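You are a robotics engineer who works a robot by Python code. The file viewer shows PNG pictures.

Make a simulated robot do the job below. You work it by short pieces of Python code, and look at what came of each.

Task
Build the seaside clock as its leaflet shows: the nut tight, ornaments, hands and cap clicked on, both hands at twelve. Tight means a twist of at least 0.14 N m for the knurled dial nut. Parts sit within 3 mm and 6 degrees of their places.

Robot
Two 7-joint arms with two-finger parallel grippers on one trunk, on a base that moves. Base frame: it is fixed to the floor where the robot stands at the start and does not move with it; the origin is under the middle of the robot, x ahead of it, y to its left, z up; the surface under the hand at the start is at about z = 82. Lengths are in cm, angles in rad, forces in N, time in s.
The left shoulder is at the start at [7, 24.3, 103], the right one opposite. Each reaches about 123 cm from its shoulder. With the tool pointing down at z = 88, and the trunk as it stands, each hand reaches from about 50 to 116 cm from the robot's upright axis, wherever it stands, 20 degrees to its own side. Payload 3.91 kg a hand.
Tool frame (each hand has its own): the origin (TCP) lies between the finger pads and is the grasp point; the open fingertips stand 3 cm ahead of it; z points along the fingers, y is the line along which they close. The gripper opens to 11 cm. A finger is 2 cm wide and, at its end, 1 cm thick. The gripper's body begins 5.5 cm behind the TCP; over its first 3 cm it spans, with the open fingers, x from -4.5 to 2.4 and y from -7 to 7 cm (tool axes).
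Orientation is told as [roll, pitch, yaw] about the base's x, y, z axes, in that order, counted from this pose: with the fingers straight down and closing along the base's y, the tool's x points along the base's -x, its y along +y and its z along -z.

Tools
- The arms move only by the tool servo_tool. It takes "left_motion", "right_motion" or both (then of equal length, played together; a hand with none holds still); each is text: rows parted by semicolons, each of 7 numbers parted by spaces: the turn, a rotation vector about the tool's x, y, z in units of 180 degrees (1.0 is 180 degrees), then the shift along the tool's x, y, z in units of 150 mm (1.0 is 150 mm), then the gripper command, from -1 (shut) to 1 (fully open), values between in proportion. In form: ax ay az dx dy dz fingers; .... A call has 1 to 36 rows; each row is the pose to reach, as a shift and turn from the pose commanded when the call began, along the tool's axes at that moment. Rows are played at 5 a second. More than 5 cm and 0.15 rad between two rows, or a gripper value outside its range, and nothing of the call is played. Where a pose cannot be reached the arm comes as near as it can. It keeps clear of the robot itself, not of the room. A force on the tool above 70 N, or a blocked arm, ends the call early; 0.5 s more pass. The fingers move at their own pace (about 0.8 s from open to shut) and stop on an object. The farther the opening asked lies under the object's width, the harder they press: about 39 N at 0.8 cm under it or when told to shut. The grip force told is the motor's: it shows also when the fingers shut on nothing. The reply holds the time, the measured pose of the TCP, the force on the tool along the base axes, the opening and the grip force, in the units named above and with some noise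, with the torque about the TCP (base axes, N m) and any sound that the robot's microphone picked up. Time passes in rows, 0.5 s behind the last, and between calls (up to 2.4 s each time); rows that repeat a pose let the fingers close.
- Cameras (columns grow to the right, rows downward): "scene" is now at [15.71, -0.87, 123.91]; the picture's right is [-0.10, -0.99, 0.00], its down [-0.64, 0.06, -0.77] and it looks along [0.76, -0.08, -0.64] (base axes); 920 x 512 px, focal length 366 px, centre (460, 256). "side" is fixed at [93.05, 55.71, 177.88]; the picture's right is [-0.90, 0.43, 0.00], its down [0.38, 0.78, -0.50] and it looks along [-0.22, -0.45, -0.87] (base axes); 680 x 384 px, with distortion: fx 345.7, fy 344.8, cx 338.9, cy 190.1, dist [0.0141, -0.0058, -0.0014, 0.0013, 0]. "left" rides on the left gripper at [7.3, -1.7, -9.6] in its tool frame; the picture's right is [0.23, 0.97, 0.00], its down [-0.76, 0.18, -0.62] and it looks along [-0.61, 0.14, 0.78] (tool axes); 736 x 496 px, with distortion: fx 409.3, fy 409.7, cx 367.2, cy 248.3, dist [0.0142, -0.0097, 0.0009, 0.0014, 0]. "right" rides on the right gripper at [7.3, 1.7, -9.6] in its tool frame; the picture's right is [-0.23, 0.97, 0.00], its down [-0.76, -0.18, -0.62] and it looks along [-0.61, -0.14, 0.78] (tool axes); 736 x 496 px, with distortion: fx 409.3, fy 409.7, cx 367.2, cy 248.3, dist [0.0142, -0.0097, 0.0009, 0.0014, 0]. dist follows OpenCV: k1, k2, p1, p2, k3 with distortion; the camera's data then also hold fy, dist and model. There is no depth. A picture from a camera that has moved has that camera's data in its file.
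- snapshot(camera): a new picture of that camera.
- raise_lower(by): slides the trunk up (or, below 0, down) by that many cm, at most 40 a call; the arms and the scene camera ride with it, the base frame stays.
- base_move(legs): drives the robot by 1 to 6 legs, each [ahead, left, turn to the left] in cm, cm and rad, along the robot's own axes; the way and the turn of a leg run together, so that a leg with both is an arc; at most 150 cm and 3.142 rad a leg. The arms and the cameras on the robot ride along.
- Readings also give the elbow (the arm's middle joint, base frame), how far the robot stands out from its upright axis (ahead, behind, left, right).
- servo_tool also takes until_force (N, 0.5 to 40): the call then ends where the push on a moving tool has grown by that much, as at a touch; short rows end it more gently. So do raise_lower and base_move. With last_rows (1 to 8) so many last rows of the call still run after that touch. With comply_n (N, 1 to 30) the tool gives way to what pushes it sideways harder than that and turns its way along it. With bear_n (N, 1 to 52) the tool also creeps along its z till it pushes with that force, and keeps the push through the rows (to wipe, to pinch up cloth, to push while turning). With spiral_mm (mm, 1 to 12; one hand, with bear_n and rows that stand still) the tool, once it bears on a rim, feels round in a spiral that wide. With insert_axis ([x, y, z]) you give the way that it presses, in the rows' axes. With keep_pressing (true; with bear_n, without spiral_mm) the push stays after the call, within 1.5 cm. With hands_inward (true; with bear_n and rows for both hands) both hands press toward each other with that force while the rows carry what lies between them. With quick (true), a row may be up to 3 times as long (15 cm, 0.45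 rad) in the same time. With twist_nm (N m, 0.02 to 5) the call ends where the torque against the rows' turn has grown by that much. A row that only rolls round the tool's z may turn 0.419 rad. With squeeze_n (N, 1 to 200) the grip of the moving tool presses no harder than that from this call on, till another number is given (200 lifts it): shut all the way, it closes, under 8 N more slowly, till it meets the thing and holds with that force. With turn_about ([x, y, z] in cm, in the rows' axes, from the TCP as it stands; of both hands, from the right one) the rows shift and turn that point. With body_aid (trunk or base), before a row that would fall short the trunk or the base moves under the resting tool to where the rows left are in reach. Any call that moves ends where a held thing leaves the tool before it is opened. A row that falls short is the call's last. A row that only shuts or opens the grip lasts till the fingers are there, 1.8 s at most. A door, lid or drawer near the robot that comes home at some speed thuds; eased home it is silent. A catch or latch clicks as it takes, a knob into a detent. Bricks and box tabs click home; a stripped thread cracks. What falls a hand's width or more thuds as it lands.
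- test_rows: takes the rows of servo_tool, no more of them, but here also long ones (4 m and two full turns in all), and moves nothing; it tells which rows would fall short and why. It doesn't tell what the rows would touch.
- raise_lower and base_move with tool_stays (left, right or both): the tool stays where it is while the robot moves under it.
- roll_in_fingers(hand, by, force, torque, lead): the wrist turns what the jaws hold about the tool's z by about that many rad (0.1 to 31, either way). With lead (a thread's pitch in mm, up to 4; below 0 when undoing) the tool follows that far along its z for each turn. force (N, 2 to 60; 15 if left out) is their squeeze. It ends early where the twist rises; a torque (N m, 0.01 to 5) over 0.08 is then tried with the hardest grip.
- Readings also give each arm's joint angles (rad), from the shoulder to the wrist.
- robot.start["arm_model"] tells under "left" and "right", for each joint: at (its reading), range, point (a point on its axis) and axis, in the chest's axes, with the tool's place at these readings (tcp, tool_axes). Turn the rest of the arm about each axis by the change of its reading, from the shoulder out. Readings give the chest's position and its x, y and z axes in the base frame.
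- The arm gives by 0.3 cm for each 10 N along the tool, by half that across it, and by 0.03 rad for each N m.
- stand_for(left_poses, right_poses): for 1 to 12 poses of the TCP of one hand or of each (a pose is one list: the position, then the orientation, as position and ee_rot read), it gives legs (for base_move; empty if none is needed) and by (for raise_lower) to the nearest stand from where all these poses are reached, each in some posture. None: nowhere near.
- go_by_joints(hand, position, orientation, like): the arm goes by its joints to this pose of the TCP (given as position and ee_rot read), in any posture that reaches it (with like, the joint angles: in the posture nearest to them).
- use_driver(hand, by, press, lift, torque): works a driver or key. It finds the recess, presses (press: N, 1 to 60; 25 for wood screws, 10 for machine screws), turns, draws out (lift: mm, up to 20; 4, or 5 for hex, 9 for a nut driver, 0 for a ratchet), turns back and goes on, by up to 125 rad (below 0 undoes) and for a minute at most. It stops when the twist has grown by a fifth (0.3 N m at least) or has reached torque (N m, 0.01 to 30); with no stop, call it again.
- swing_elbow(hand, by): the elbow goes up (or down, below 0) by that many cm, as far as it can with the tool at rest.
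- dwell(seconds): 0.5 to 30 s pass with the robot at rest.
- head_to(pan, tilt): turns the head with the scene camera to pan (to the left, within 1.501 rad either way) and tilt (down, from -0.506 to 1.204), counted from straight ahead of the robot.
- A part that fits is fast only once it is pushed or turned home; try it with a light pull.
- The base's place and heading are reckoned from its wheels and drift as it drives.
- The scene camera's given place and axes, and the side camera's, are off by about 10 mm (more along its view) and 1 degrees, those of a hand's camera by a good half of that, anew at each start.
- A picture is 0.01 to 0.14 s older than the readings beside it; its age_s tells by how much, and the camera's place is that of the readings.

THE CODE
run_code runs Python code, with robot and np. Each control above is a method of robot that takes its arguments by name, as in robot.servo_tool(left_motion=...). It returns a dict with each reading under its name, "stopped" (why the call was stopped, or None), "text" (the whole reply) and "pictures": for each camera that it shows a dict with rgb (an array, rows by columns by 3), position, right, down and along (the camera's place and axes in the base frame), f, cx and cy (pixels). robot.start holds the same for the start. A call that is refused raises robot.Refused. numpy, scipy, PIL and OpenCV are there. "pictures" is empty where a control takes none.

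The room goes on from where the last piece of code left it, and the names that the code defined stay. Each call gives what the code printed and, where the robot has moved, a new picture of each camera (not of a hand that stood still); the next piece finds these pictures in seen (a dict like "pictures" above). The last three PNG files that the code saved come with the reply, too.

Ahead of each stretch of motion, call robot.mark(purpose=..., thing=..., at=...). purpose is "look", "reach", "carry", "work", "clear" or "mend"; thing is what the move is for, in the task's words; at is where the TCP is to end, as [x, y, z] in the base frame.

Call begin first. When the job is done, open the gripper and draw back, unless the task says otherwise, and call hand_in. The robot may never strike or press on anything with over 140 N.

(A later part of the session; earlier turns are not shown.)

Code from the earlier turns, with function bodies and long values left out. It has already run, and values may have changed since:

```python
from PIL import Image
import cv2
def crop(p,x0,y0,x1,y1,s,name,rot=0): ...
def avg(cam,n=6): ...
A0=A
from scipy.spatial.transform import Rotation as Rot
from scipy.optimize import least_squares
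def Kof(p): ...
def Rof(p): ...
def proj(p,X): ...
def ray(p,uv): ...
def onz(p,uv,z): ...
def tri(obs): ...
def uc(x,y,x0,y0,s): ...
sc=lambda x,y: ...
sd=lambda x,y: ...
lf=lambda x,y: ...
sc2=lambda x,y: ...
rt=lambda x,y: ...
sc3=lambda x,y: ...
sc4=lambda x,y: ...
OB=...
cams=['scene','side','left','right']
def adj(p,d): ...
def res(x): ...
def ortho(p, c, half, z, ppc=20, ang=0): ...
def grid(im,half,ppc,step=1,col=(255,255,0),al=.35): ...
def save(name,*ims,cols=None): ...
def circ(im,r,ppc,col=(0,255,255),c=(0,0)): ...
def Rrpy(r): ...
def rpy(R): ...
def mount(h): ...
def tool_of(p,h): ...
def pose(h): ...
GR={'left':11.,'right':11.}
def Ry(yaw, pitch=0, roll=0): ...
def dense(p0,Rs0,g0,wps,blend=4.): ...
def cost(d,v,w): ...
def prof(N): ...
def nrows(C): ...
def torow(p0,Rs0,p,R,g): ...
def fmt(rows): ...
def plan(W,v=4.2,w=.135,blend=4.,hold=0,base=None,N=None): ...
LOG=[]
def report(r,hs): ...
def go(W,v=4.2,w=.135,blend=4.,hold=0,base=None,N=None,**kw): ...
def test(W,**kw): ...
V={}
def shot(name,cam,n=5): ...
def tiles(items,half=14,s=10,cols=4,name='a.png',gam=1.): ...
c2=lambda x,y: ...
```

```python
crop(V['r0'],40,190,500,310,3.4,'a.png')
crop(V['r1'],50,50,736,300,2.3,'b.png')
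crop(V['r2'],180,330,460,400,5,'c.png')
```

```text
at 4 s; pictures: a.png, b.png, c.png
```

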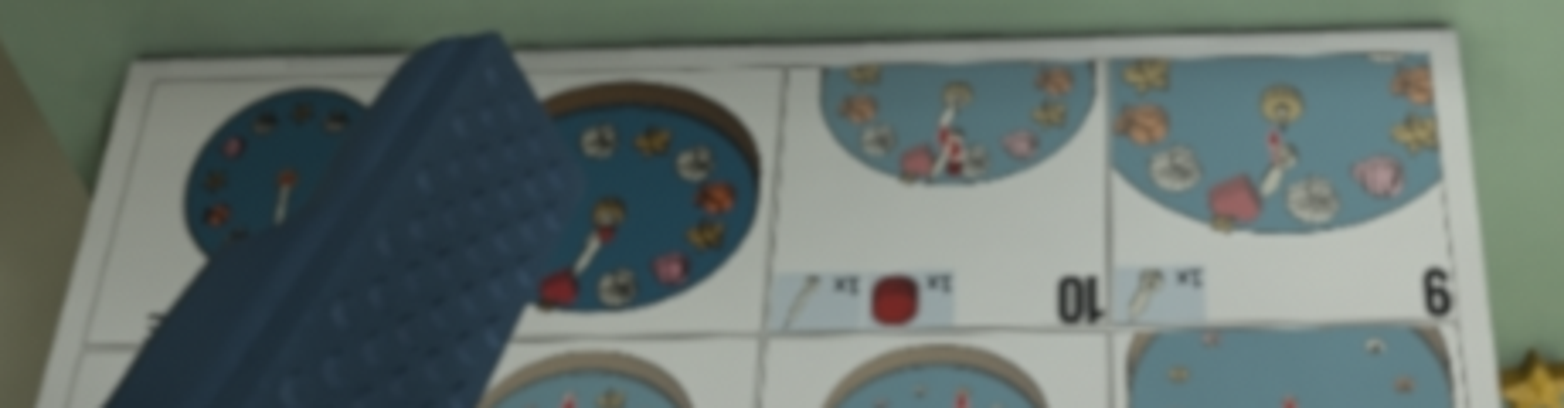

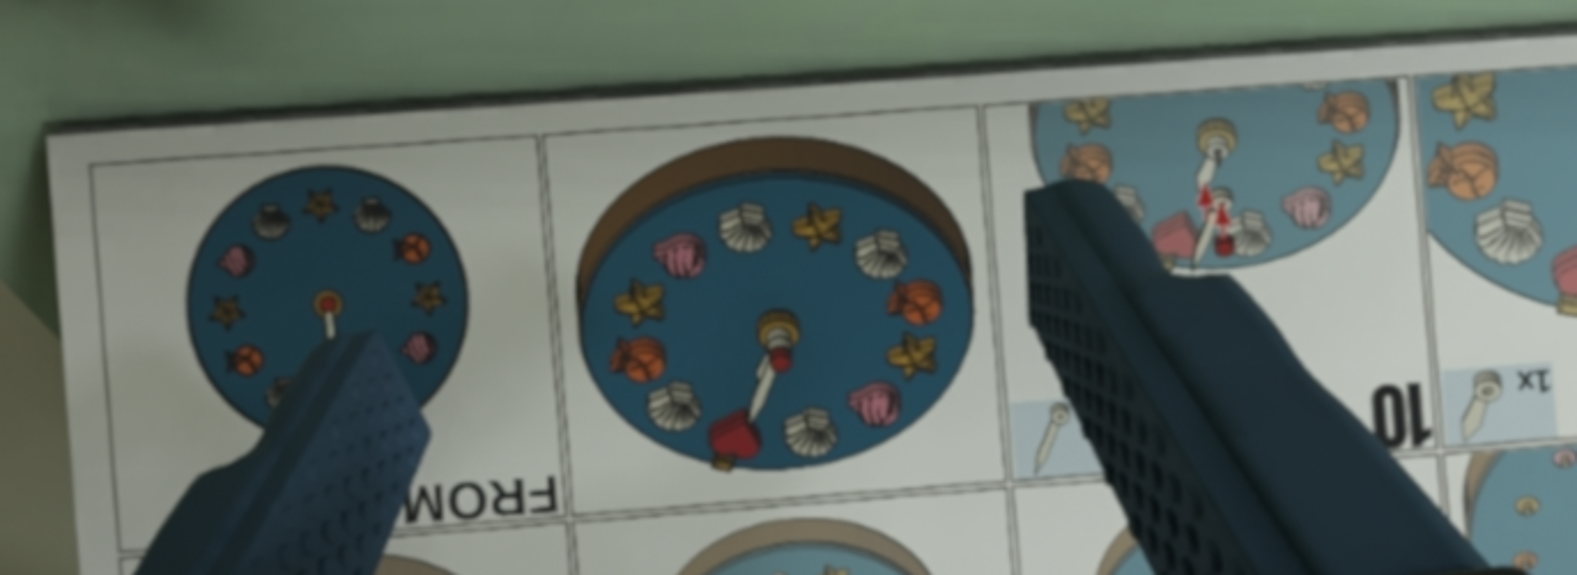

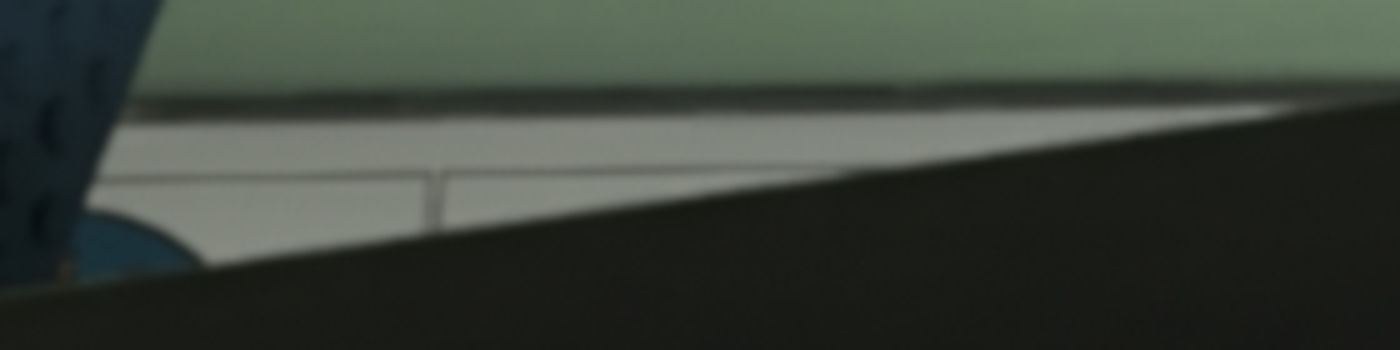

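```python
vm={'scene':'sc0','side':'si0','left':'l0','right':'r0'}
OBS=[(vm[c],n,np.array(uv,float),1. if n[:4] in('star','fish','shel','pink','hear') else .6) for n in OB for c,uv in OB[n].items() if not (n=='pocFL' and c=='scene') and not (n=='pocFR' and c=='side')]
def ob(v,n,uv,sg=.5): OBS.append((v,n,np.array(uv,float),sg))
a0=lambda x,y:uc(x,y,40,190,3.4); a1=lambda x,y:uc(x,y,50,50,2.3); a2=lambda x,y:uc(x,y,180,330,5); b2=lambda x,y:uc(x,y,520,220,10)
ob('r1','leafR',a1(47,136)); ob('r1','g0',a1(90,164)); ob('r0','g0',a0(152,81))
ob('r1','g1',a1(540,136)); ob('r2','g1',a2(437,173))
ob('r1','g2',a1(980,106)); ob('r0','g2',a0(786,68))
ob('r1','g3',a1(1403,77)); ob('r0','g3',a0(1103,59))
ob('r1','h2',a1(1009,485)); ob('r0','h2',a0(763,334)); ob('r1','h3',a1(1441,453)); ob('r0','h3',a0(1108,327))
ob('r1','h0',a1(120,555)); ob('r0','h0',a0(84,348))
ob('r1','ctrA',a1(328,304)); ob('r0','ctrA',a0(288,179)); ob('r1','capB',a1(780,360)); ob('r0','capB',a0(606,234))
ob('r1','pinkB',a1(875,404)); ob('r0','pinkB',a0(671,268))
ob('r2','m2NR',(448.3,164.3));ob('r2','m2NL',(580.7,146.3));ob('r2','m2FR',(450.3,260.7));ob('r2','m2NRb',(441.9,148.3));ob('r2','m2NLb',c2(1166,329))
ob('sc2','m2NR',b2(626,438));ob('sc2','m2NL',b2(303,444));ob('sc2','m2FR',b2(540,241));ob('sc2','m2NRb',b2(608,507));ob('sc2','m2NLb',b2(293,517))
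FING=[('r2',8.21,1,-1,(223.9,190.7)),('r2',8.21,-1,-1,(247.7,236.2)),('r2',8.21,1,1,(481.2,136)),('r2',8.21,-1,1,(484.2,192.5)),
('r0',11,1,-1,(186,198.8)),('r0',11,-1,-1,(211.5,243)),('r0',11,1,1,(529.3,125.5)),('r0',11,-1,1,(528.8,181.5)),
('l0',11,1,-1,(210.2,148.3)),('l0',11,-1,-1,(210.3,197)),('l0',11,1,1,(520.4,212.5)),('l0',11,-1,1,(498.6,253))]
GROUPS=[['hole','p6','p12','p3','p9'],['star1','star2','star3'],['fish1','fish2'],['pocFL','pocFR','pocNL','pocNR'],['mvFL','mvNR','mvNL','mvFR','m2NR','m2NL','m2FR'],['leafL','leafR'],['pink1','pink2'],['shell1','shell2'],['g0','g1','g2','g3'],['h0','h2','h3'],['m2NRb','m2NLb']]
CAL={c:np.zeros(6) for c in cams}; FP=np.array([1.,3.,0.]); EXTRA=[]; WP={}
def fix(p,d=None,e=None):
    d=CAL[p['cam']] if d is None else d
    q=dict(p); R=Rof(p); pos=p['position']+R@d[:3]; R=R@Rot.from_rotvec(d[3:]).as_matrix()
    if e is not None: pos=pos+e[:3]; R=Rot.from_rotvec(e[3:]).as_matrix()@R
    q['position']=pos; q['right'],q['down'],q['along']=R.T; return q
def cv_(n): return fix(V[n])
def BA(show=True,sv=.02,sr=.0006):
    global FP
    from collections import Counter
    cnt=Counter(o[1] for o in OBS); ns=[n for n in cnt if cnt[n]>1]; ix={n:i for i,n in enumerate(ns)}
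    ob_=[o for o in OBS if o[1] in ix]; vs=sorted({o[0] for o in ob_}|{f[0] for f in FING})
    X0=np.array([WP[n] if n in WP else tri([(cv_(o[0]),o[2]) for o in ob_ if o[1]==n])[0] for n in ns])
    byv={v:(np.array([ix[o[1]] for o in ob_ if o[0]==v],int),np.array([o[2] for o in ob_ if o[0]==v]).reshape(-1,2),np.array([o[3] for o in ob_ if o[0]==v])) for v in vs}
    TP={v:tool_of(V[v],V[v]['cam']) for v in vs if V[v]['cam'] in('left','right')}
    nv=len(vs)
    def un(x): return {c:x[6*i:6*i+6] for i,c in enumerate(cams)},x[24:27],x[27:27+6*nv].reshape(-1,6),x[27+6*nv:].reshape(-1,3)
    def res(x,det=False):
        cal,fp,E,X=un(x); r=[]; dd={}
        for v,e in zip(vs,E):
            i,uv,sg=byv[v]
            if len(i): d=proj(fix(V[v],cal[V[v]['cam']],e),X[i])-uv; dd[v]=[(ns[k],t.round(1).tolist()) for k,t in zip(i,d) if np.abs(t).max()>1.2] if det else 0; r.append((d/sg[:,None]).ravel())
            r.append(e/np.r_[[sv]*3,[sr]*3])
        fr=[]
        for v,w,sx,sy,uv in FING:
            t,R=TP[v]; fr.append(proj(fix(V[v],cal[V[v]['cam']]),t+R@np.array([sx*fp[0],sy*(w/2+fp[2]),fp[1]]))[0]-uv)
        r.append(np.ravel(fr)/.5); r.append((fp-[1,3,0])/[.1,.15,.08])
        for c in cams:
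            s=1 if c in('scene','side') else .55; r.append(cal[c]/np.r_[[.7*s]*3,[.012*s]*3])
        for g in GROUPS:
            z=np.array([X[ix[k],2] for k in g if k in ix]); r.append((z-z.mean())/.03)
        Wd=dict(zip(ns,X))
        for f in EXTRA: r.append(np.atleast_1d(f(Wd)))
        if det: return dd,np.round(fr,1)
        return np.concatenate(r)
    s=least_squares(res,np.r_[np.concatenate([CAL[c] for c in cams]),FP,np.zeros(6*nv),X0.ravel()],loss='soft_l1',x_scale='jac',max_nfev=40)
    cal,FP,E,X=un(s.x); CAL.update(cal); WP.update(zip(ns,X))
    sd_=np.sqrt(np.diag(np.linalg.pinv(s.jac.T@s.jac)))
    if show:
        for i,c in enumerate(cams): print(c,CAL[c][:3],np.degrees(CAL[c][3:]),'sd',sd_[6*i:6*i+3],np.degrees(sd_[6*i+3:6*i+6]))
        dd,fr=res(s.x,True); print('finger',FP,sd_[24:27],'max res',np.abs(fr).max(),'cost',s.cost,len(s.fun)); print({k:v for k,v in dd.items() if v})
BA()
for n in WP:
    if n[:2] in('m2','po','mv','ho','ti','re'): print(n,WP[n])
```

```text
scene [-0.208 -0.337 -0.149] [0.441 0.406 0.301] sd [0.283 0.38  0.208] [0.291 0.537 0.448]
side [ 0.192  0.145 -1.187] [-0.238  0.276  0.328] sd [0.601 0.507 0.501] [0.257 0.311 0.25 ]
left [-0.158 -0.305 -0.497] [0.327 0.521 0.114] sd [0.087 0.104 0.155] [0.221 0.285 0.106]
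right [ 0.409 -0.015  0.817] [ 0.086 -0.068 -0.044] sd [0.049 0.1   0.151] [0.208 0.127 0.096]
finger [0.976 2.964 0.11 ] [0.013 0.135 0.065] max res 2.7 cost 121.03003283577753 357
{'l0': [('pocFL', [1.3, -0.0])], 'r0': [('pocFL', [-1.2, 0.1]), ('leafR', [0.3, 1.4])], 'sc0': [('star1', [1.5, 0.2]), ('star2', [1.0, -1.7]), ('mvFL', [0.6, 1.3]), ('mvNR', [1.0, 1.6]), ('tip', [1.6, -0.1]), ('leafR', [0.1, -2.1])], 'sc2': [('m2NL', [-2.0, -0.0]), ('m2FR', [-0.2, -1.3]), ('m2NLb', [-2.5, 0.2])], 'si0': [('leafL', [-0.1, 1.5]), ('pink2', [1.4, -0.5])]}
hole [85.288 27.838 84.915]
redw [87.678  0.24  82.422]
pocFL [66.976  3.002 82.583]
pocFR [65.328 -3.924 82.417]
pocNL [60.291  4.403 82.489]
pocNR [58.702 -2.386 82.49 ]
mvFL [ 62.78  -28.828  81.948]
mvNR [ 57.047 -34.518  81.948]
mvNL [ 57.17  -28.66   81.946]
mvFR [ 62.834 -34.71   81.946]
tip [ 60.086 -31.888  86.407]
hourhub [ 53.305 -16.374  81.296]
m2NR [ 62.403 -27.441  81.94 ]
m2NL [ 62.872 -21.348  81.945]
m2FR [ 68.499 -27.972  81.939]
m2NRb [ 62.392 -27.493  80.153]
m2NLb [ 62.873 -21.357  80.155]
at 4 s; pictures: none, as the robot has not moved
```

```python
F_=FING; FING=[F_[0]]; 
BA()
for n in WP:
    if n[:2] in('m2','po','mv','ho','ti','re','st','le'): print(n,WP[n])
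for v,w,sx,sy,uv in F_:
    t,R=tool_of(V[v],V[v]['cam']); p=cv_(v); o=R.T@(p['position']-t); d=R.T@ray(p,uv)[0]
    print(v,w,sx,sy,'at z=3',o+d*(3-o[2])/d[2],'at y',o+d*(sy*w/2-o[1])/d[1])
```

```text
scene [-0.305 -1.386  0.205] [0.138 0.971 0.306] sd [0.304 0.363 0.235] [0.282 0.219 0.154]
side [-0.095 -0.157  0.133] [0.06  0.661 0.137] sd [0.585 0.494 0.477] [0.234 0.316 0.264]
left [ 0.1   -0.308 -0.572] [ 0.583 -0.298 -0.063] sd [0.269 0.353 0.302] [0.405 0.303 0.208]
right [ 0.564 -0.08   0.793] [ 0.297 -0.028 -0.125] sd [0.132 0.134 0.2  ] [0.209 0.118 0.151]
finger [1.045 3.022 0.012] [0.106 0.145 0.08 ] max res 0.0 cost 23.96483325539925 335
{'r0': [('leafR', [-1.3, -0.1])]}
hole [84.457 27.333 85.761]
star1 [63.592 19.516 83.014]
redw [86.698  0.219 83.605]
pocFL [66.489  2.819 83.58 ]
pocFR [64.899 -4.    83.573]
pocNL [60.04   4.275 83.572]
pocNR [58.541 -2.369 83.573]
star2 [ 66.32  -47.269  83.013]
mvFL [ 62.266 -27.975  83.783]
mvNR [ 56.811 -33.43   83.785]
mvNL [ 56.912 -27.839  83.776]
mvFR [ 62.311 -33.589  83.781]
tip [ 59.748 -30.982  87.866]
leafL [ 79.554 -10.293  82.484]
leafR [ 71.204 -51.412  82.48 ]
leafTL [ 94.35  -13.209 108.414]
star3 [96.007 -8.397 83.014]
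hourhub [ 53.104 -16.022  82.792]
m2NR [ 61.28  -27.444  83.783]
m2NL [ 61.705 -21.978  83.776]
m2FR [ 66.723 -27.91   83.784]
m2NRb [ 61.265 -27.489  82.175]
m2NLb [ 61.694 -21.989  82.171]
r2 8.21 1 -1 at z=3 [ 1.057 -4.106  3.   ] at y [ 1.058 -4.105  2.998]
r2 8.21 -1 -1 at z=3 [-0.887 -4.09   3.   ] at y [-0.906 -4.105  3.029]
r2 8.21 1 1 at z=3 [1.059 4.373 3.   ] at y [1.747 4.105 1.561]
r2 8.21 -1 1 at z=3 [-0.966  4.359  3.   ] at y [-0.079  4.105  1.629]
r0 11 1 -1 at z=3 [ 1.054 -5.494  3.   ] at y [ 1.05  -5.5    3.009]
r0 11 -1 -1 at z=3 [-0.879 -5.511  3.   ] at y [-0.868 -5.5    2.983]
r0 11 1 1 at z=3 [1.067 5.788 3.   ] at y [1.517 5.5   2.056]
r0 11 -1 1 at z=3 [-0.874  5.798  3.   ] at y [-0.249  5.5    2.024]
l0 11 1 -1 at z=3 [ 1.057 -5.624  3.   ] at y [ 1.277 -5.5    2.589]
l0 11 -1 -1 at z=3 [-0.879 -5.632  3.   ] at y [-0.58  -5.5    2.563]
l0 11 1 1 at z=3 [1.057 5.61  3.   ] at y [1.159 5.5   2.808]
l0 11 -1 1 at z=3 [-0.914  5.626  3.   ] at y [-0.763  5.5    2.779]
at 4 s; pictures: none, as the robot has not moved
```

```python
FING=F_; FP=np.array([.97,3,.14])
EXTRA.append(lambda W:(np.linalg.norm(W['m2NR']-W['m2NL'])-np.linalg.norm(W['mvNR']-W['mvNL']))/.05)
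BA()
for n in WP:
    if n[:2] in('m2','po','mv','ho','ti','re','st','le'): print(n,WP[n])
mc=(WP['m2NL']+WP['m2FR'])/2; e=WP['m2FR']-WP['m2NR']; e2=WP['m2NL']-WP['m2NR']
print(mc,np.degrees(np.arctan2(e[1],e[0])),np.degrees(np.arctan2(-e2[0],e2[1])),np.linalg.norm(e),np.linalg.norm(e2))
cc=np.mean([WP[k] for k in ['pocFL','pocFR','pocNL','pocNR']],0); e=WP['pocFL']+WP['pocFR']-WP['pocNL']-WP['pocNR']; e2=WP['pocFL']-WP['pocFR']+WP['pocNL']-WP['pocNR']
print(cc,np.degrees(np.arctan2(e[1],e[0])),np.degrees(np.arctan2(-e2[0],e2[1])))
```

```text
scene [-0.205 -1.318  0.308] [0.222 0.962 0.28 ] sd [0.246 0.327 0.163] [0.267 0.18  0.112]
side [-0.12  -0.074 -0.086] [0.036 0.526 0.165] sd [0.572 0.459 0.355] [0.228 0.301 0.223]
left [ 0.1   -0.244 -0.43 ] [ 0.53  -0.334 -0.139] sd [0.059 0.102 0.12 ] [0.203 0.197 0.088]
right [ 0.448 -0.025  1.   ] [ 0.138 -0.051 -0.121] sd [0.028 0.097 0.118] [0.162 0.102 0.074]
finger [0.963 2.953 0.074] [0.01  0.125 0.039] max res 2.0 cost 31.27832316221568 358
{'r0': [('leafR', [-1.2, 0.0])]}
hole [84.758 27.332 85.593]
star1 [63.82  19.474 82.833]
redw [87.031  0.116 83.453]
pocFL [66.761  2.684 83.364]
pocFR [65.172 -4.148 83.357]
pocNL [60.286  4.182 83.357]
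pocNR [58.787 -2.487 83.358]
star2 [ 66.591 -47.553  82.833]
mvFL [ 62.518 -28.186  83.606]
mvNR [ 57.044 -33.624  83.612]
mvNL [ 57.15  -28.079  83.596]
mvFR [ 62.563 -33.816  83.604]
tip [ 59.981 -31.194  87.7  ]
leafL [ 79.866 -10.465  82.315]
leafR [ 71.501 -51.708  82.312]
leafTL [ 94.664 -13.34  108.361]
star3 [96.417 -8.554 82.834]
hourhub [ 53.336 -16.195  82.572]
m2NR [ 61.506 -27.611  83.608]
m2NL [ 61.938 -22.112  83.596]
m2FR [ 66.989 -28.076  83.607]
m2NRb [ 61.486 -27.655  82.013]
m2NLb [ 61.916 -22.138  82.009]
[ 64.463 -25.094  83.602] -4.8393944793232055 -4.49120510643834 5.502270804117807 5.516670863479496
[62.752  0.058 83.359] -13.805469054238237 -12.885002589775223
at 4 s; pictures: none, as the robot has not moved
```

```python
robot.mark(purpose='reach',thing='clock movement',at=[64.46,-25.09,85.8])
r=go({'right':[([61.5,-26.3,91.3],Ry(-3),8.2),([64.46,-25.09,89.5],Ry(-4.7),8.),([64.46,-25.09,87.4],Ry(-4.7),7.6)]},v=3,blend=2)
shot('r3','right'); 
def ov(vn,pts,name='a.png',s=2,box=None,gam=.7,lines=()):
    im=cv2.resize((255*(V[vn]['rgb']/255.)**gam).astype(np.uint8),None,fx=s,fy=s,interpolation=cv2.INTER_CUBIC); p=cv_(vn)
    if len(pts):
      for u in proj(p,pts): cv2.drawMarker(im,tuple(np.round((u+.5)*s-.5).astype(int).tolist()),(255,0,255),cv2.MARKER_CROSS,11,1)
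    for l in lines: cv2.polylines(im,[np.round(((proj(p,l)+.5)*s-.5)*16).astype(np.int32)],False,(0,255,255),1,cv2.LINE_AA,4)
    if box is not None: b=(np.array(box)*s).astype(int); im=im[max(b[1],0):b[3],max(b[0],0):b[2]]
    Image.fromarray(im).save(name)
ov('r3',[WP[k] for k in WP if k[:2]=='m2']+[np.r_[mc[:2],87.7]])
```

```text
stopped: None t 6.6
   right joints allow a turn about the tool's z of: [4.887, -1.047]
right tcp [ 64.445 -25.63   87.457] rpy [-0.22 -0.23 -4.75] read [64.45, -25.51, 87.36] F [0.5, 0.7, 1.3] T [0.0, 0.0, 0.01] w 7.59 gf 0.2 
    q [1.531, 1.023, -1.438, 2.138, -1.548, 1.663, -1.944] elbow [38.09, -68.7, 102.15]
at 7 s; pictures: scene, right, side, a.png
```

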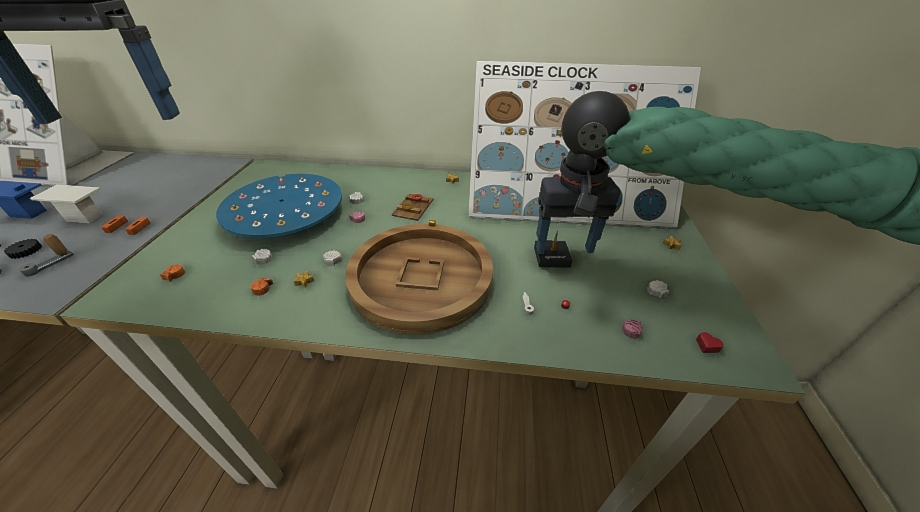

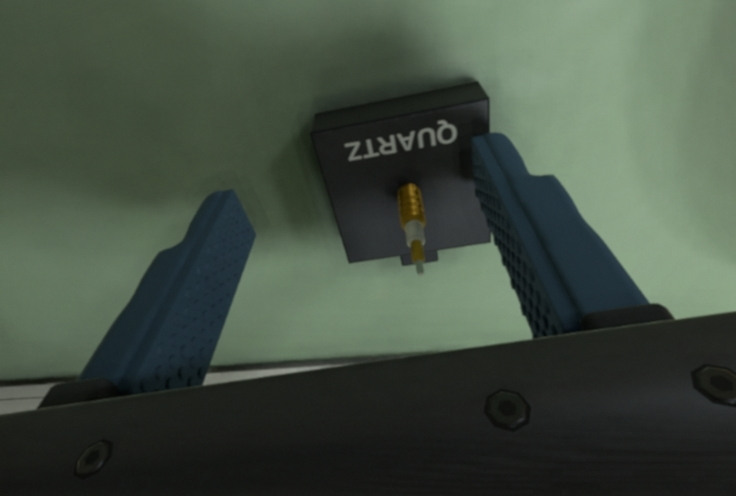

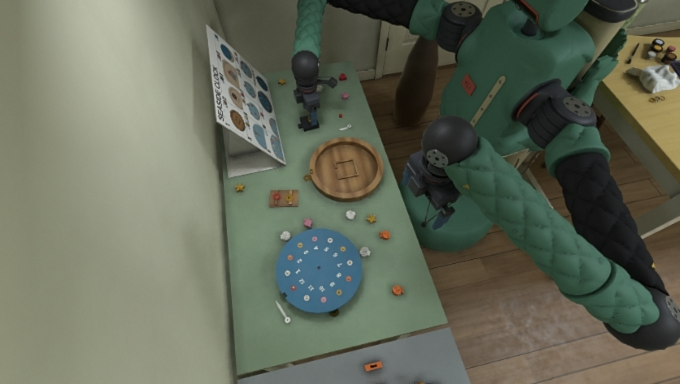

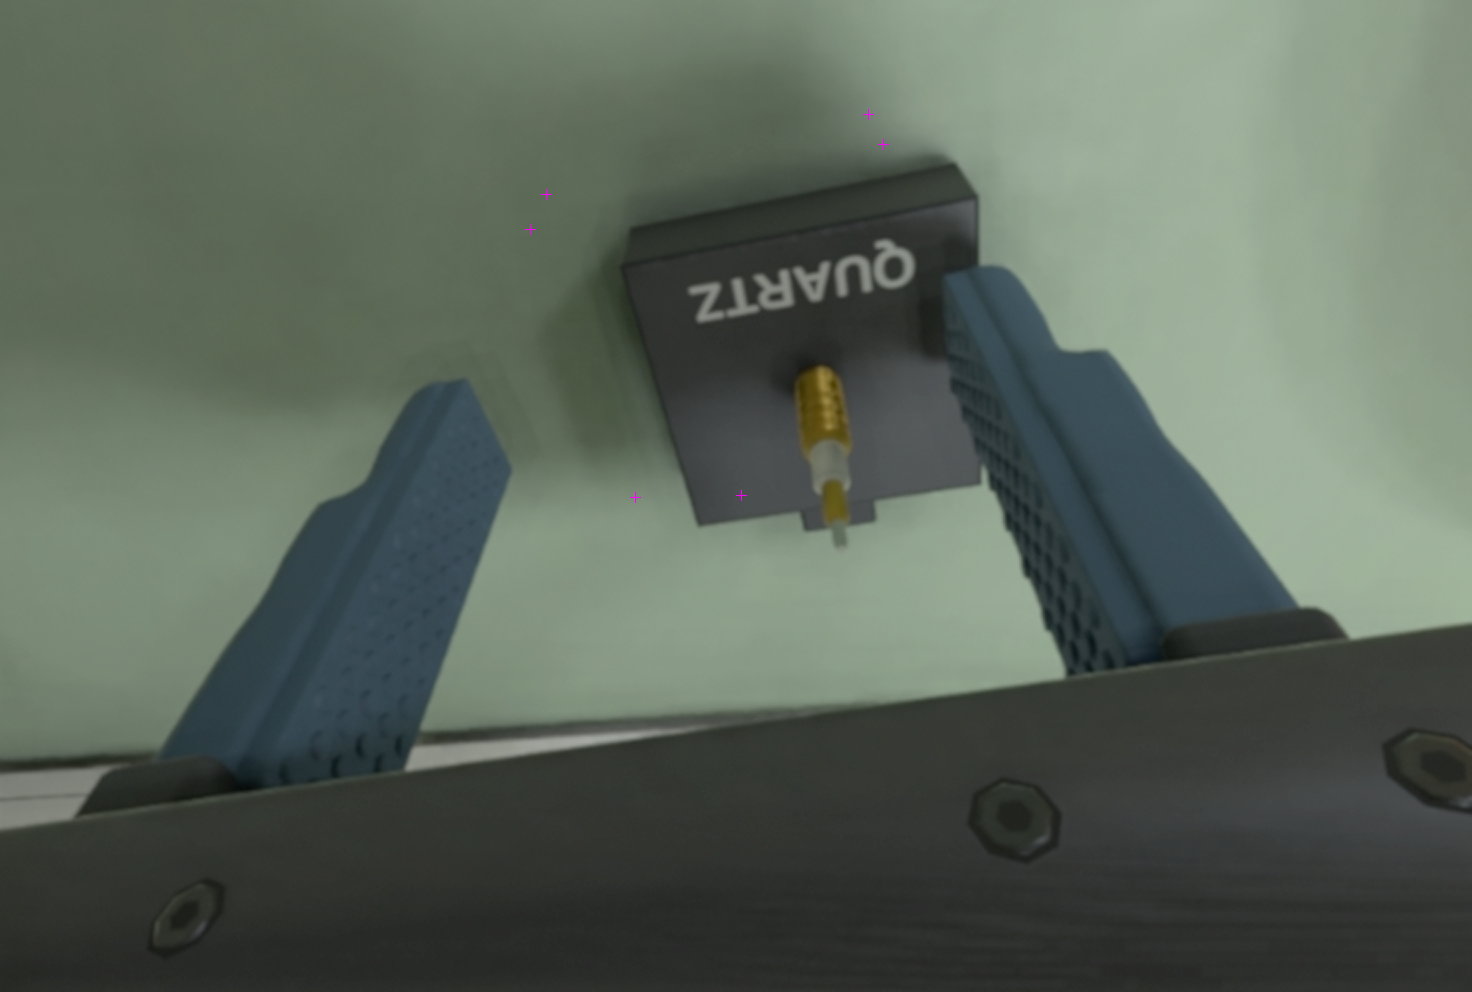

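```python
print(tool_of(seen['right'],'right')[0], tool_of(V['r3'],'right')[0], pose('right')[0])
shot('r3b','right'); shot('sc3','scene')
print(np.abs(V['r3b']['rgb'].astype(int)-V['r3']['rgb']).max(), np.percentile(np.abs(V['r3b']['rgb'].astype(int)-V['r3']['rgb']),99.9))
print(r['text'])
for k in ['sc0','sc2','sc3']: print(V[k]['position'],V[k]['along'])
c3=lambda x,y:uc(x,y,0,0,2)
tiles([('r3b',c3(622,265)),('r3b',c3(978,196)),('r3b',c3(699,525)),('r3b',c3(981,484)),('r3b',c3(631,228)),('r3b',c3(956,164)),('r3b',c3(841,546)),('r3b',c3(467,378)),('r3b',c3(513,470)),('r3b',c3(943,276)),('r3b',c3(951,388))],gam=.6)
```

```text
[ 64.445 -25.63   87.457] [ 64.445 -25.63   87.457] [ 64.445 -25.63   87.457]
5 4.0
time_s: 6.6
left_position: [60.72, 31.52, 113.33]
left_ee_rot: [-0.001, 0.003, -0.001]
left_ft_force: [-0.5, 0.7, 0.5]
left_ft_torque: [-0.03, 0.02, 0.0]
left_grip_width: 11.0
left_gripper_force: 0.0
left_joint angles: [1.773, 1.049, -1.183, 2.033, 1.936, -2.012, 1.087]
left_elbow: [35.88, 69.52, 110.47]
right_position: [64.45, -25.51, 87.36]
right_ee_rot: [-0.005, -0.006, -0.083]
right_ft_force: [0.5, 0.7, 1.3]
right_ft_torque: [0.0, 0.0, 0.01]
right_grip_width: 7.59
right_gripper_force: 0.2
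right_joint angles: [1.531, 1.023, -1.438, 2.138, -1.548, 1.663, -1.944]
right_elbow: [38.09, -68.7, 102.15]
right joints allow a turn about the tool's z of: [4.887, -1.047]
trunk travel left (down, up): [-47.5, 46.5]
robot x, y, heading: [-0.11, 0.12, -0.001]
stands out: [70.1, 27.0, 78.6, 76.8]
chest position: [0.89, 0.06, 102.9]
chest axes: [[1.0, 0.0, -0.0083], [0.0, 1.0, -0.0002], [0.0083, 0.0002, 1.0]]
head pan, tilt: [-0.101, 0.691]
[ 15.71  -0.87 123.91] [ 0.761 -0.079 -0.644]
[ 15.62  -1.   123.93] [ 0.762 -0.078 -0.643]
[ 15.66  -0.95 123.83] [ 0.761 -0.078 -0.644]
at 7 s; pictures: a.png
```

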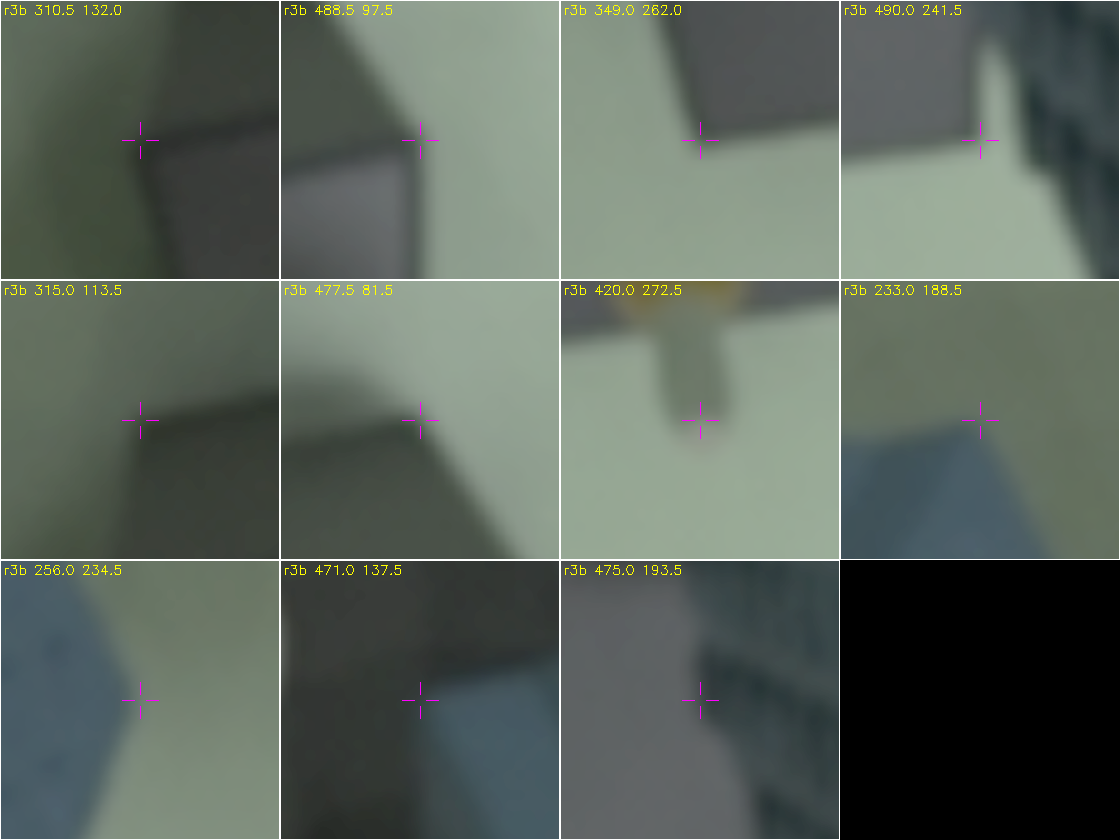

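```python
print('left',pose('left')[0],np.degrees(rpy(pose('left')[1])))
r=robot.dwell(seconds=0.5); report(r,['left','right'])
shot('r4','right'); print(robot.snapshot(camera='scene')['pictures']['scene']['position'])
tiles([('r4',c3(622,265)),('r4',c3(978,196)),('r4',c3(699,525)),('r4',c3(981,484)),('r4',c3(631,228)),('r4',c3(956,164)),('r4',c3(841,546))],gam=.6)
```

```text
left [ 60.812  31.715 113.47 ] [-0.145  0.123  0.071]
stopped: None t 7.1
left tcp [ 60.822  31.725 113.47 ] rpy [-0.15  0.12  0.07] read [60.72, 31.52, 113.33] F [0.8, 0.1, 0.1] T [0.01, -0.01, -0.03] w 11.0 gf 0.1 
    q [1.773, 1.049, -1.183, 2.033, 1.936, -2.012, 1.087] elbow [35.88, 69.52, 110.47]
right tcp [ 64.455 -25.619  87.457] rpy [-0.23 -0.23 -4.74] read [64.45, -25.49, 87.36] F [-0.2, 1.0, 0.1] T [0.0, 0.0, 0.02] w 7.59 gf 0.0 
    q [1.531, 1.023, -1.438, 2.138, -1.548, 1.663, -1.944] elbow [38.09, -68.7, 102.15]
[ 15.66  -0.95 123.83]
at 7 s; pictures: scene, side, a.png
```

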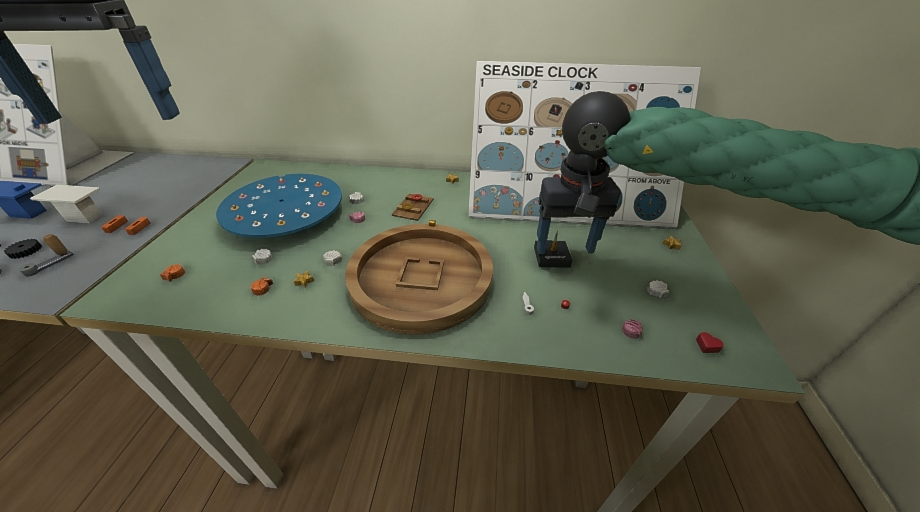

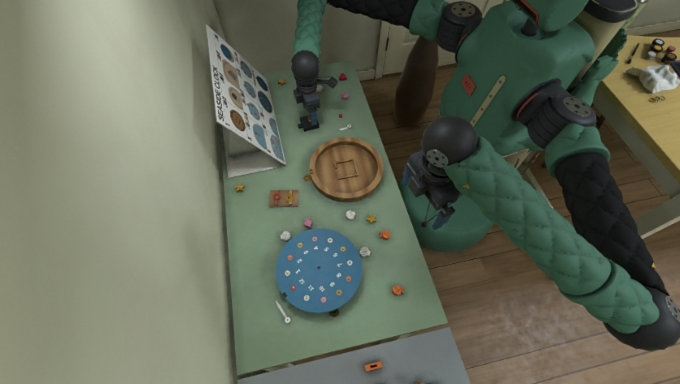

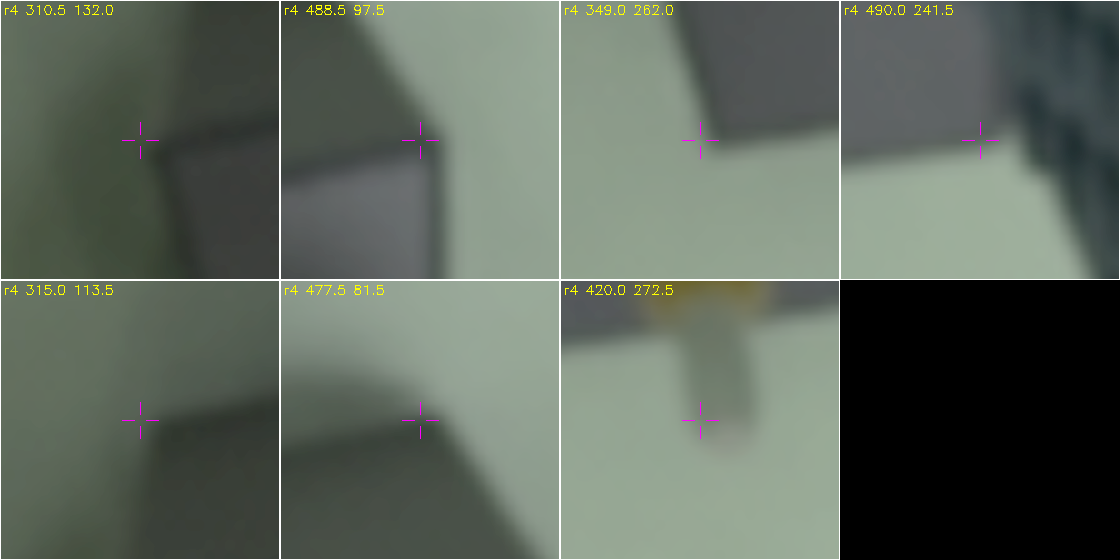

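```python
shot('l4','left',6); shot('sc4','scene',4)
def flow(a,b,pts,win=21):
    g=lambda v:cv2.cvtColor(V[v]['rgb'],cv2.COLOR_RGB2GRAY)
    pts=np.array(pts,np.float32).reshape(-1,1,2)
    q,st,er=cv2.calcOpticalFlowPyrLK(g(a),g(b),pts,None,winSize=(win,win),maxLevel=2); return q.reshape(-1,2)
ns=['hole','p6','p9','star1','fish1','shell1','redw']
u0=proj(cv_('l0'),[WP[n] for n in ns]); print('seen',(flow('l0','l4',u0)-u0).T); print('pred',(proj(cv_('l4'),[WP[n] for n in ns])-u0).T)
ns=['hole','p6','star1','fish1','redw','heart','pink2']
u0=proj(cv_('sc0'),[WP[n] for n in ns])
for k in ['sc2','sc4']:
    print(k,'seen',(flow('sc0',k,u0)-u0).T); print('pred',(proj(cv_(k),[WP[n] for n in ns])-u0).T)
def fk(h,r):
    m=robot.start['arm_model'][h]; q=np.array(r[h+'_joint angles'])-m['at']; R=np.eye(3); t=np.zeros(3)
    for a,p,d in zip(m['axis'],m['point'],q):
        a=np.array(a)/np.linalg.norm(a); Ri=Rot.from_rotvec(a*d).as_matrix(); t=t+R@(p-Ri@p); R=R@Ri
    C=np.array(r['chest axes']).T; return r['chest position']+C@(R@m['tcp']+t), C@R@np.array(m['tool_axes']).T
for rr in [robot.start]+LOG:
    print(rr['time_s'],'chest',rr['chest position'],rr['chest axes'][2],[ (rr[h+'_position'],fk(h,rr)[0].round(2).tolist()) for h in ['left','right']])
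```

```text
seen [[0.553 0.638 0.614 0.747 0.757 1.001 0.538]
 [0.386 0.282 0.348 0.578 0.381 0.683 0.365]]
pred [[ 0.781  1.074  0.688  1.82   0.904  1.717  1.368]
 [-0.192 -0.233  0.003 -0.028  0.305 -0.259 -0.767]]
sc2 seen [[   0.066   -0.15    -0.294   -0.111   -0.388   -0.915  -17.565]
 [   0.232    0.184    0.031    0.252    0.099    0.129 -150.768]]
pred [[-0.234 -0.267 -0.34  -0.079 -0.389 -0.845 -0.783]
 [ 0.284  0.24   0.12   0.249  0.158 -0.316 -0.234]]
sc4 seen [[ -0.299  -0.474  -0.319  -0.397  -0.222  -0.706  -2.824]
 [ -0.328  -0.017  -0.324  -0.286  -0.303  82.204 -34.255]]
pred [[-0.299 -0.331 -0.368 -0.338 -0.274 -0.213 -0.276]
 [-0.244 -0.284 -0.348 -0.267 -0.301 -0.621 -0.57 ]]
0.0 chest [0.91, 0.01, 102.86] [0.0086, 0.0009, 1.0] [([60.68, 31.64, 113.47], [59.82, 31.47, 114.04]), ([61.66, -17.54, 111.07], [60.7, -17.84, 111.58])]
3.0 chest [0.79, -0.07, 103.06] [0.0077, -0.0004, 1.0] [([60.66, 31.54, 113.57], [59.73, 31.36, 114.19]), ([69.48, -37.15, 94.77], [68.7, -37.15, 95.55])]
4.4 chest [0.84, 0.09, 102.93] [0.0079, -0.0001, 1.0] [([60.69, 31.57, 113.55], [59.84, 31.57, 114.07]), ([59.27, -31.2, 91.03], [58.64, -31.07, 91.66])]
6.6 chest [0.89, 0.06, 102.9] [0.0083, 0.0002, 1.0] [([60.72, 31.52, 113.33], [59.83, 31.54, 114.15]), ([64.45, -25.51, 87.36], [63.74, -25.61, 88.06])]
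7.1 chest [0.89, 0.06, 102.9] [0.0083, 0.0003, 1.0] [([60.72, 31.52, 113.33], [59.83, 31.54, 114.14]), ([64.45, -25.49, 87.36], [63.74, -25.61, 88.06])]
at 7 s; pictures: none, as the robot has not moved
```

```python
def fuse(p,h,r):
    t,R=tool_of(p,h); t2=np.array(r[h+'_position']); R2=Rrpy(r[h+'_ee_rot'])
    return (t+t2)/2, R@Rot.from_rotvec(.4*Rot.from_matrix(R.T@R2).as_rotvec()).as_matrix()
def setpose(p,h,t,R):
    m,M=mount(h); p['position']=t+R@m; p['right'],p['down'],p['along']=(R@M).T
for n,rr in [('r0',robot.start),('l0',robot.start),('r1',LOG[0]),('r2',LOG[1]),('r3',LOG[2]),('r4',LOG[3]),('l4',LOG[3])]:
    h=V[n]['cam']; setpose(V[n],h,*fuse(V[n],h,rr))
def pose(h): return fuse(robot.snapshot(camera=h)['pictures'][h],h,LOG[-1])
def shot(name,cam,n=5):
    p=avg(cam,n); p['cam']=cam; V[name]=p
    if cam in('left','right'): setpose(p,cam,*fuse(p,cam,LOG[-1])); p['w']=LOG[-1][cam+'_grip_width']
    return p
FING+=[('r4',7.59,1,-1,(233,188.5)),('r4',7.59,-1,-1,(255.7,234.5)),('r4',7.59,1,1,(470.8,137.3))]
for n,uv in [('NR',(312.3,132.3)),('NL',(490.8,97.6)),('FR',(350.6,263)),('NRb',(316.8,113.8)),('NLb',(479.5,81.6))]: ob('r4','m3'+n,uv); WP['m3'+n]=onz(cv_('r4'),uv,82.0 if n[-1]=='b' else 83.6)
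BA(sv=.05,sr=.0012)
p=cv_('r4'); zt=WP['m2NR'][2]; print(zt,WP['m2NRb'])
NR,NL,FR=[onz(p,uv,zt) for uv in [(312.3,132.3),(490.8,97.6),(350.6,263)]]
mc=(NL+FR)/2; e=FR-NR; e2=NL-NR
print(mc,np.degrees(np.arctan2(e[1],e[0])),np.degrees(np.arctan2(-e2[0],e2[1])),np.linalg.norm(e),np.linalg.norm(e2), onz(p,(316.8,113.8),zt-1.6)-NR)
```

```text
scene [-0.158 -1.211  0.288] [0.287 0.926 0.287] sd [0.255 0.336 0.179] [0.276 0.197 0.133]
side [-0.152 -0.118 -0.165] [0.012 0.523 0.175] sd [0.579 0.465 0.382] [0.236 0.309 0.235]
left [ 0.066 -0.283 -0.416] [ 0.403 -0.22  -0.133] sd [0.063 0.109 0.124] [0.238 0.208 0.095]
right [ 0.451 -0.047  1.014] [ 0.053 -0.064 -0.107] sd [0.038 0.102 0.125] [0.21  0.142 0.074]
finger [0.964 2.959 0.07 ] [0.009 0.131 0.032] max res 2.1 cost 30.323180696286116 370
{}
83.5277666760881 [ 61.527 -27.676  81.927]
[ 65.658 -23.886  83.528] -6.643408681462039 -6.4579732917348105 5.668042729479266 5.636861975671881 [-0.006 -0.016 -1.6  ]
at 7 s; pictures: none, as the robot has not moved
```

```python
def grip(h,w,rows=1,**kw):
    r=robot.servo_tool(**{h+'_motion':fmt([[0,0,0,0,0,0,2*w/11-1]]*rows)},**kw); GR[h]=w; report(r,[h]); return r
robot.mark(purpose='reach',thing='clock movement',at=[65.6,-23.88,85.85])
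r=go({'right':[([65.5,-23.95,87.2],Ry(-6.5),7.4),([65.6,-23.88,85.85],Ry(-6.5),7.)]},v=1.5,blend=1)
shot('r5a','right',3)
r=grip('right',4.6,squeeze_n=25)
shot('r5','right')
crop(V['r5'],200,60,560,380,3.5,'a.png')
```

```text
stopped: None t 8.4
   right joints allow a turn about the tool's z of: [4.887, -1.047]
right tcp [ 65.518 -23.725  85.716] rpy [ 0.22 -0.01 -6.73] read [65.5, -23.66, 85.74] F [-0.3, 0.4, 0.5] T [0.02, 0.0, 0.02] w 6.99 gf 0.2 
    q [1.536, 0.984, -1.478, 2.114, -1.562, 1.627, -1.897] elbow [39.87, -66.79, 102.02]
stopped: None t 9.5
   right joints allow a turn about the tool's z of: [4.887, -1.047]
right tcp [ 65.558 -23.715  85.721] rpy [ 0.23  0.13 -6.78] read [65.48, -23.71, 85.77] F [-0.4, 1.7, 0.4] T [0.04, 0.04, -0.01] w 5.51 gf 23.2 
    q [1.536, 0.984, -1.478, 2.112, -1.559, 1.628, -1.897] elbow [39.97, -67.48, 102.15]
at 10 s; pictures: scene, right, side, a.png
```

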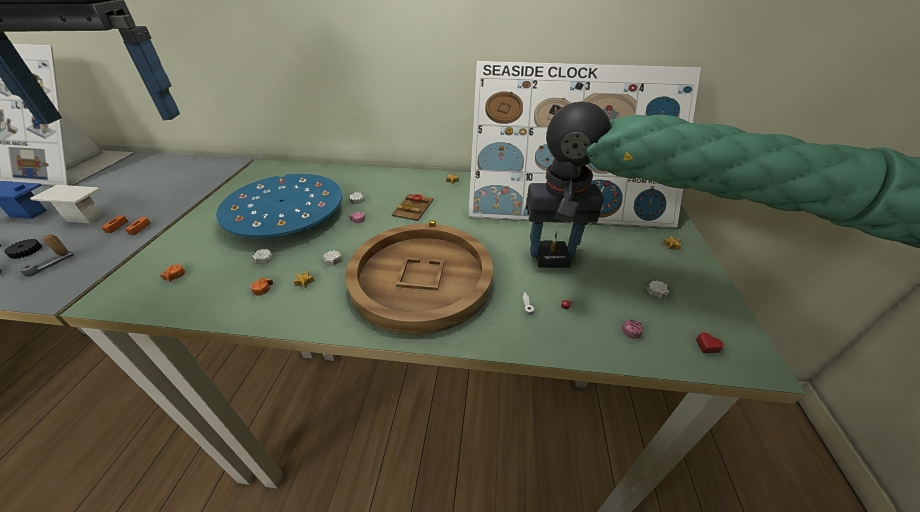

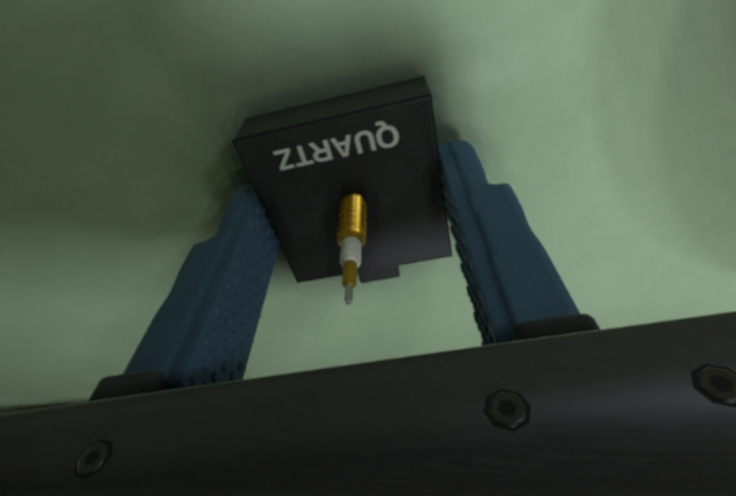

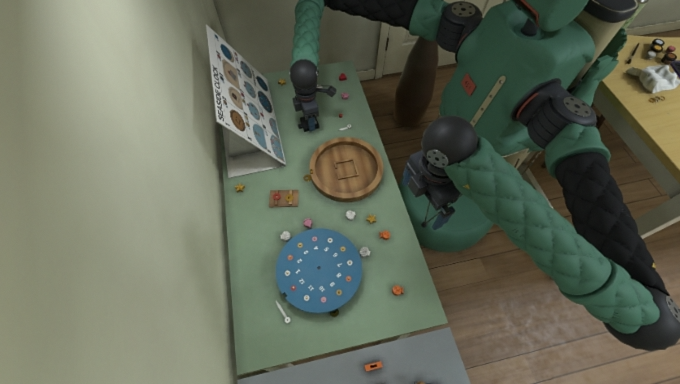

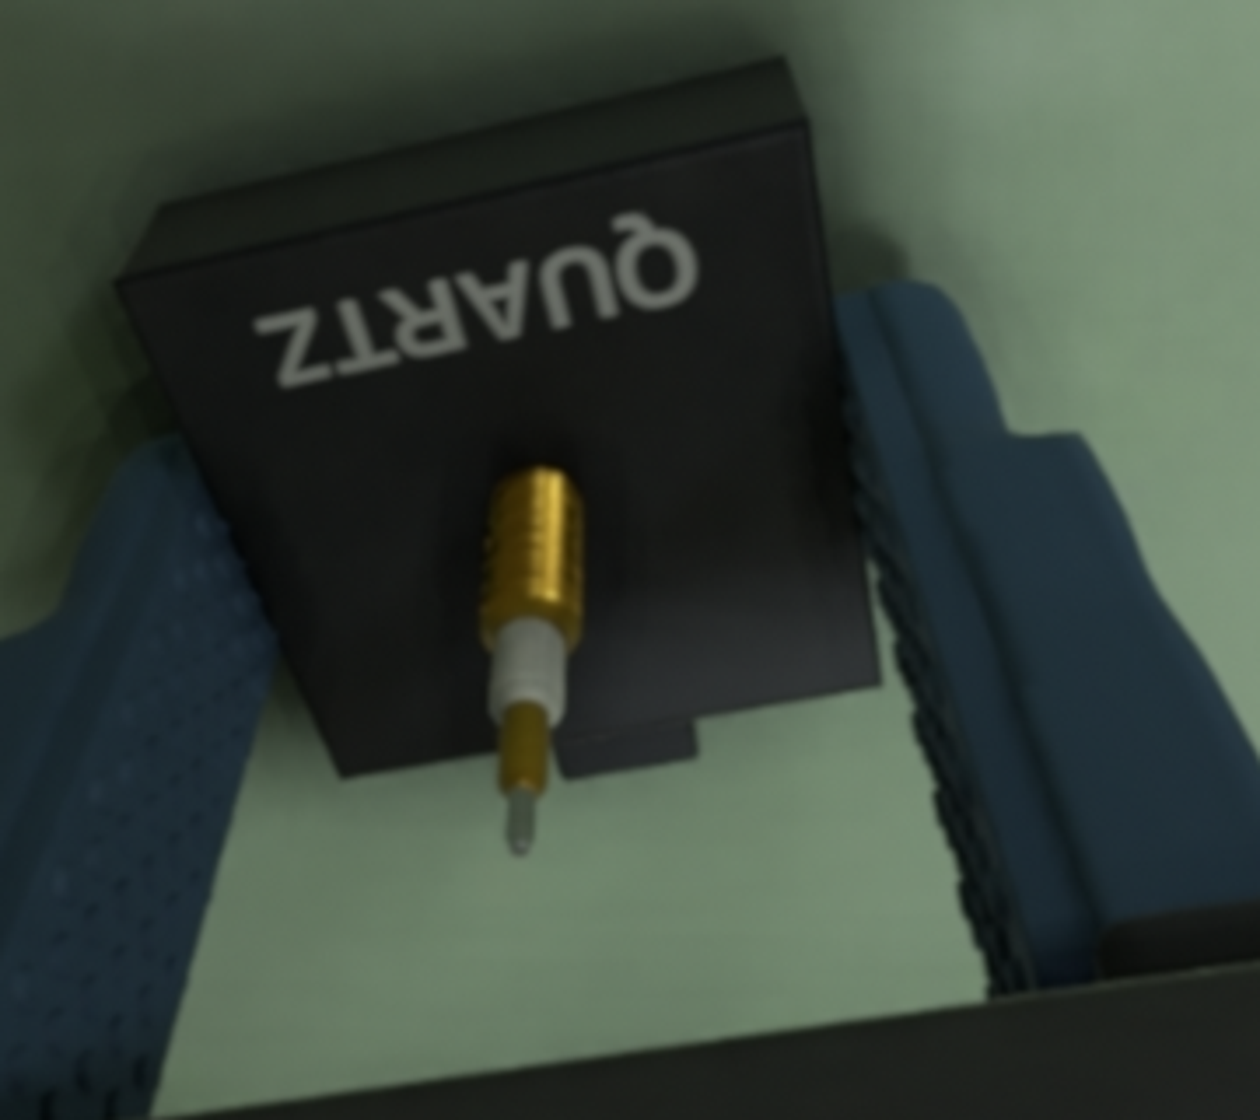

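```python
c5=lambda x,y:uc(x,y,200,60,3.5)
def toolcam(vn):
    # the corrected camera of a view, in the tool frame
    h=V[vn]['cam']; p=dict(V[vn]); setpose(p,h,np.zeros(3),np.eye(3)); return fix(p)
tc=toolcam('r5')
uv=np.array([c5(116,284),c5(808,119),c5(341,779),c5(882,685),c5(160,207),c5(784,56),c5(520,847)])
def mpts(x):
    a=2.8; m=np.array([[a,-a,0],[a,a,0],[-a,-a,0],[-a,a,0],[a,-a,x[6]],[a,a,x[6]],[0,0,-x[7]]]); return x[:3]+Rot.from_rotvec(x[3:6]).apply(m)
s=least_squares(lambda x:(proj(tc,mpts(x))-uv).ravel(),[0,0,2,0,0,0,1.6,4]); xm=s.x; print(xm,np.degrees(xm[3:6]),s.fun.round(1))
t,R=pose('right'); print('top centre',t+R@xm[:3],'bottom',t+R@(xm[:3]+[0,0,xm[6]]))
Rm=Rot.from_rotvec(xm[3:6])
def ring(c,r,R=np.eye(3),n=48):
    a=np.linspace(0,2*np.pi,n+1); return np.array(c)+np.c_[r*np.cos(a),r*np.sin(a),0*a]@R.T
ls=[ring(t+R@(xm[:3]+Rm.apply([0,0,-h])),rr,R) for h,rr in [(0,.39),(1.8,.39),(2.7,.26),(3.5,.16),(4.1,.08)]]
ov('r5',[],s=8,box=(320,180,390,320),lines=ls)
robot.mark(purpose='carry',thing='clock movement',at=[62.75,0.05,86.6])
r=go({'right':[([65.4,-23.4,91.5],Ry(-7)),([63,-3,91.5],Ry(-13)),([62.75,0.05,89.6],Ry(-13.3))]},blend=3)
shot('r6','right'); shot('sc6','scene'); shot('si6','side'); shot('l6','left')
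ov('r6',[WP[k] for k in ['pocFL','pocFR','pocNL','pocNR']],name='b.png')
```

```text
[ 0.021 -0.009  2.136  0.004 -0.002 -0.     1.627  4.254] [ 0.25  -0.128 -0.011] [-0.7 -0.6 -0.2  0.4  0.5  0.1  0.2 -0.1  0.2 -0.1 -0.1  0.3  0.2  0. ]
top centre [ 65.532 -23.713  83.585] bottom [ 65.529 -23.706  81.958]
stopped: None t 11.8
   right joints allow a turn about the tool's z of: [4.363, -1.571]
right tcp [62.781  0.165 89.764] rpy [ -0.24  -0.05 -13.11] read [62.78, 0.19, 89.73] F [-0.1, 0.0, -0.4] T [-0.05, 0.02, 0.02] w 5.51 gf 22.9 
    q [1.602, 0.55, -1.466, 2.053, -1.499, 1.669, -1.405] elbow [55.0, -49.37, 104.24]
at 12 s; pictures: scene, right, side, a.png, b.png
```

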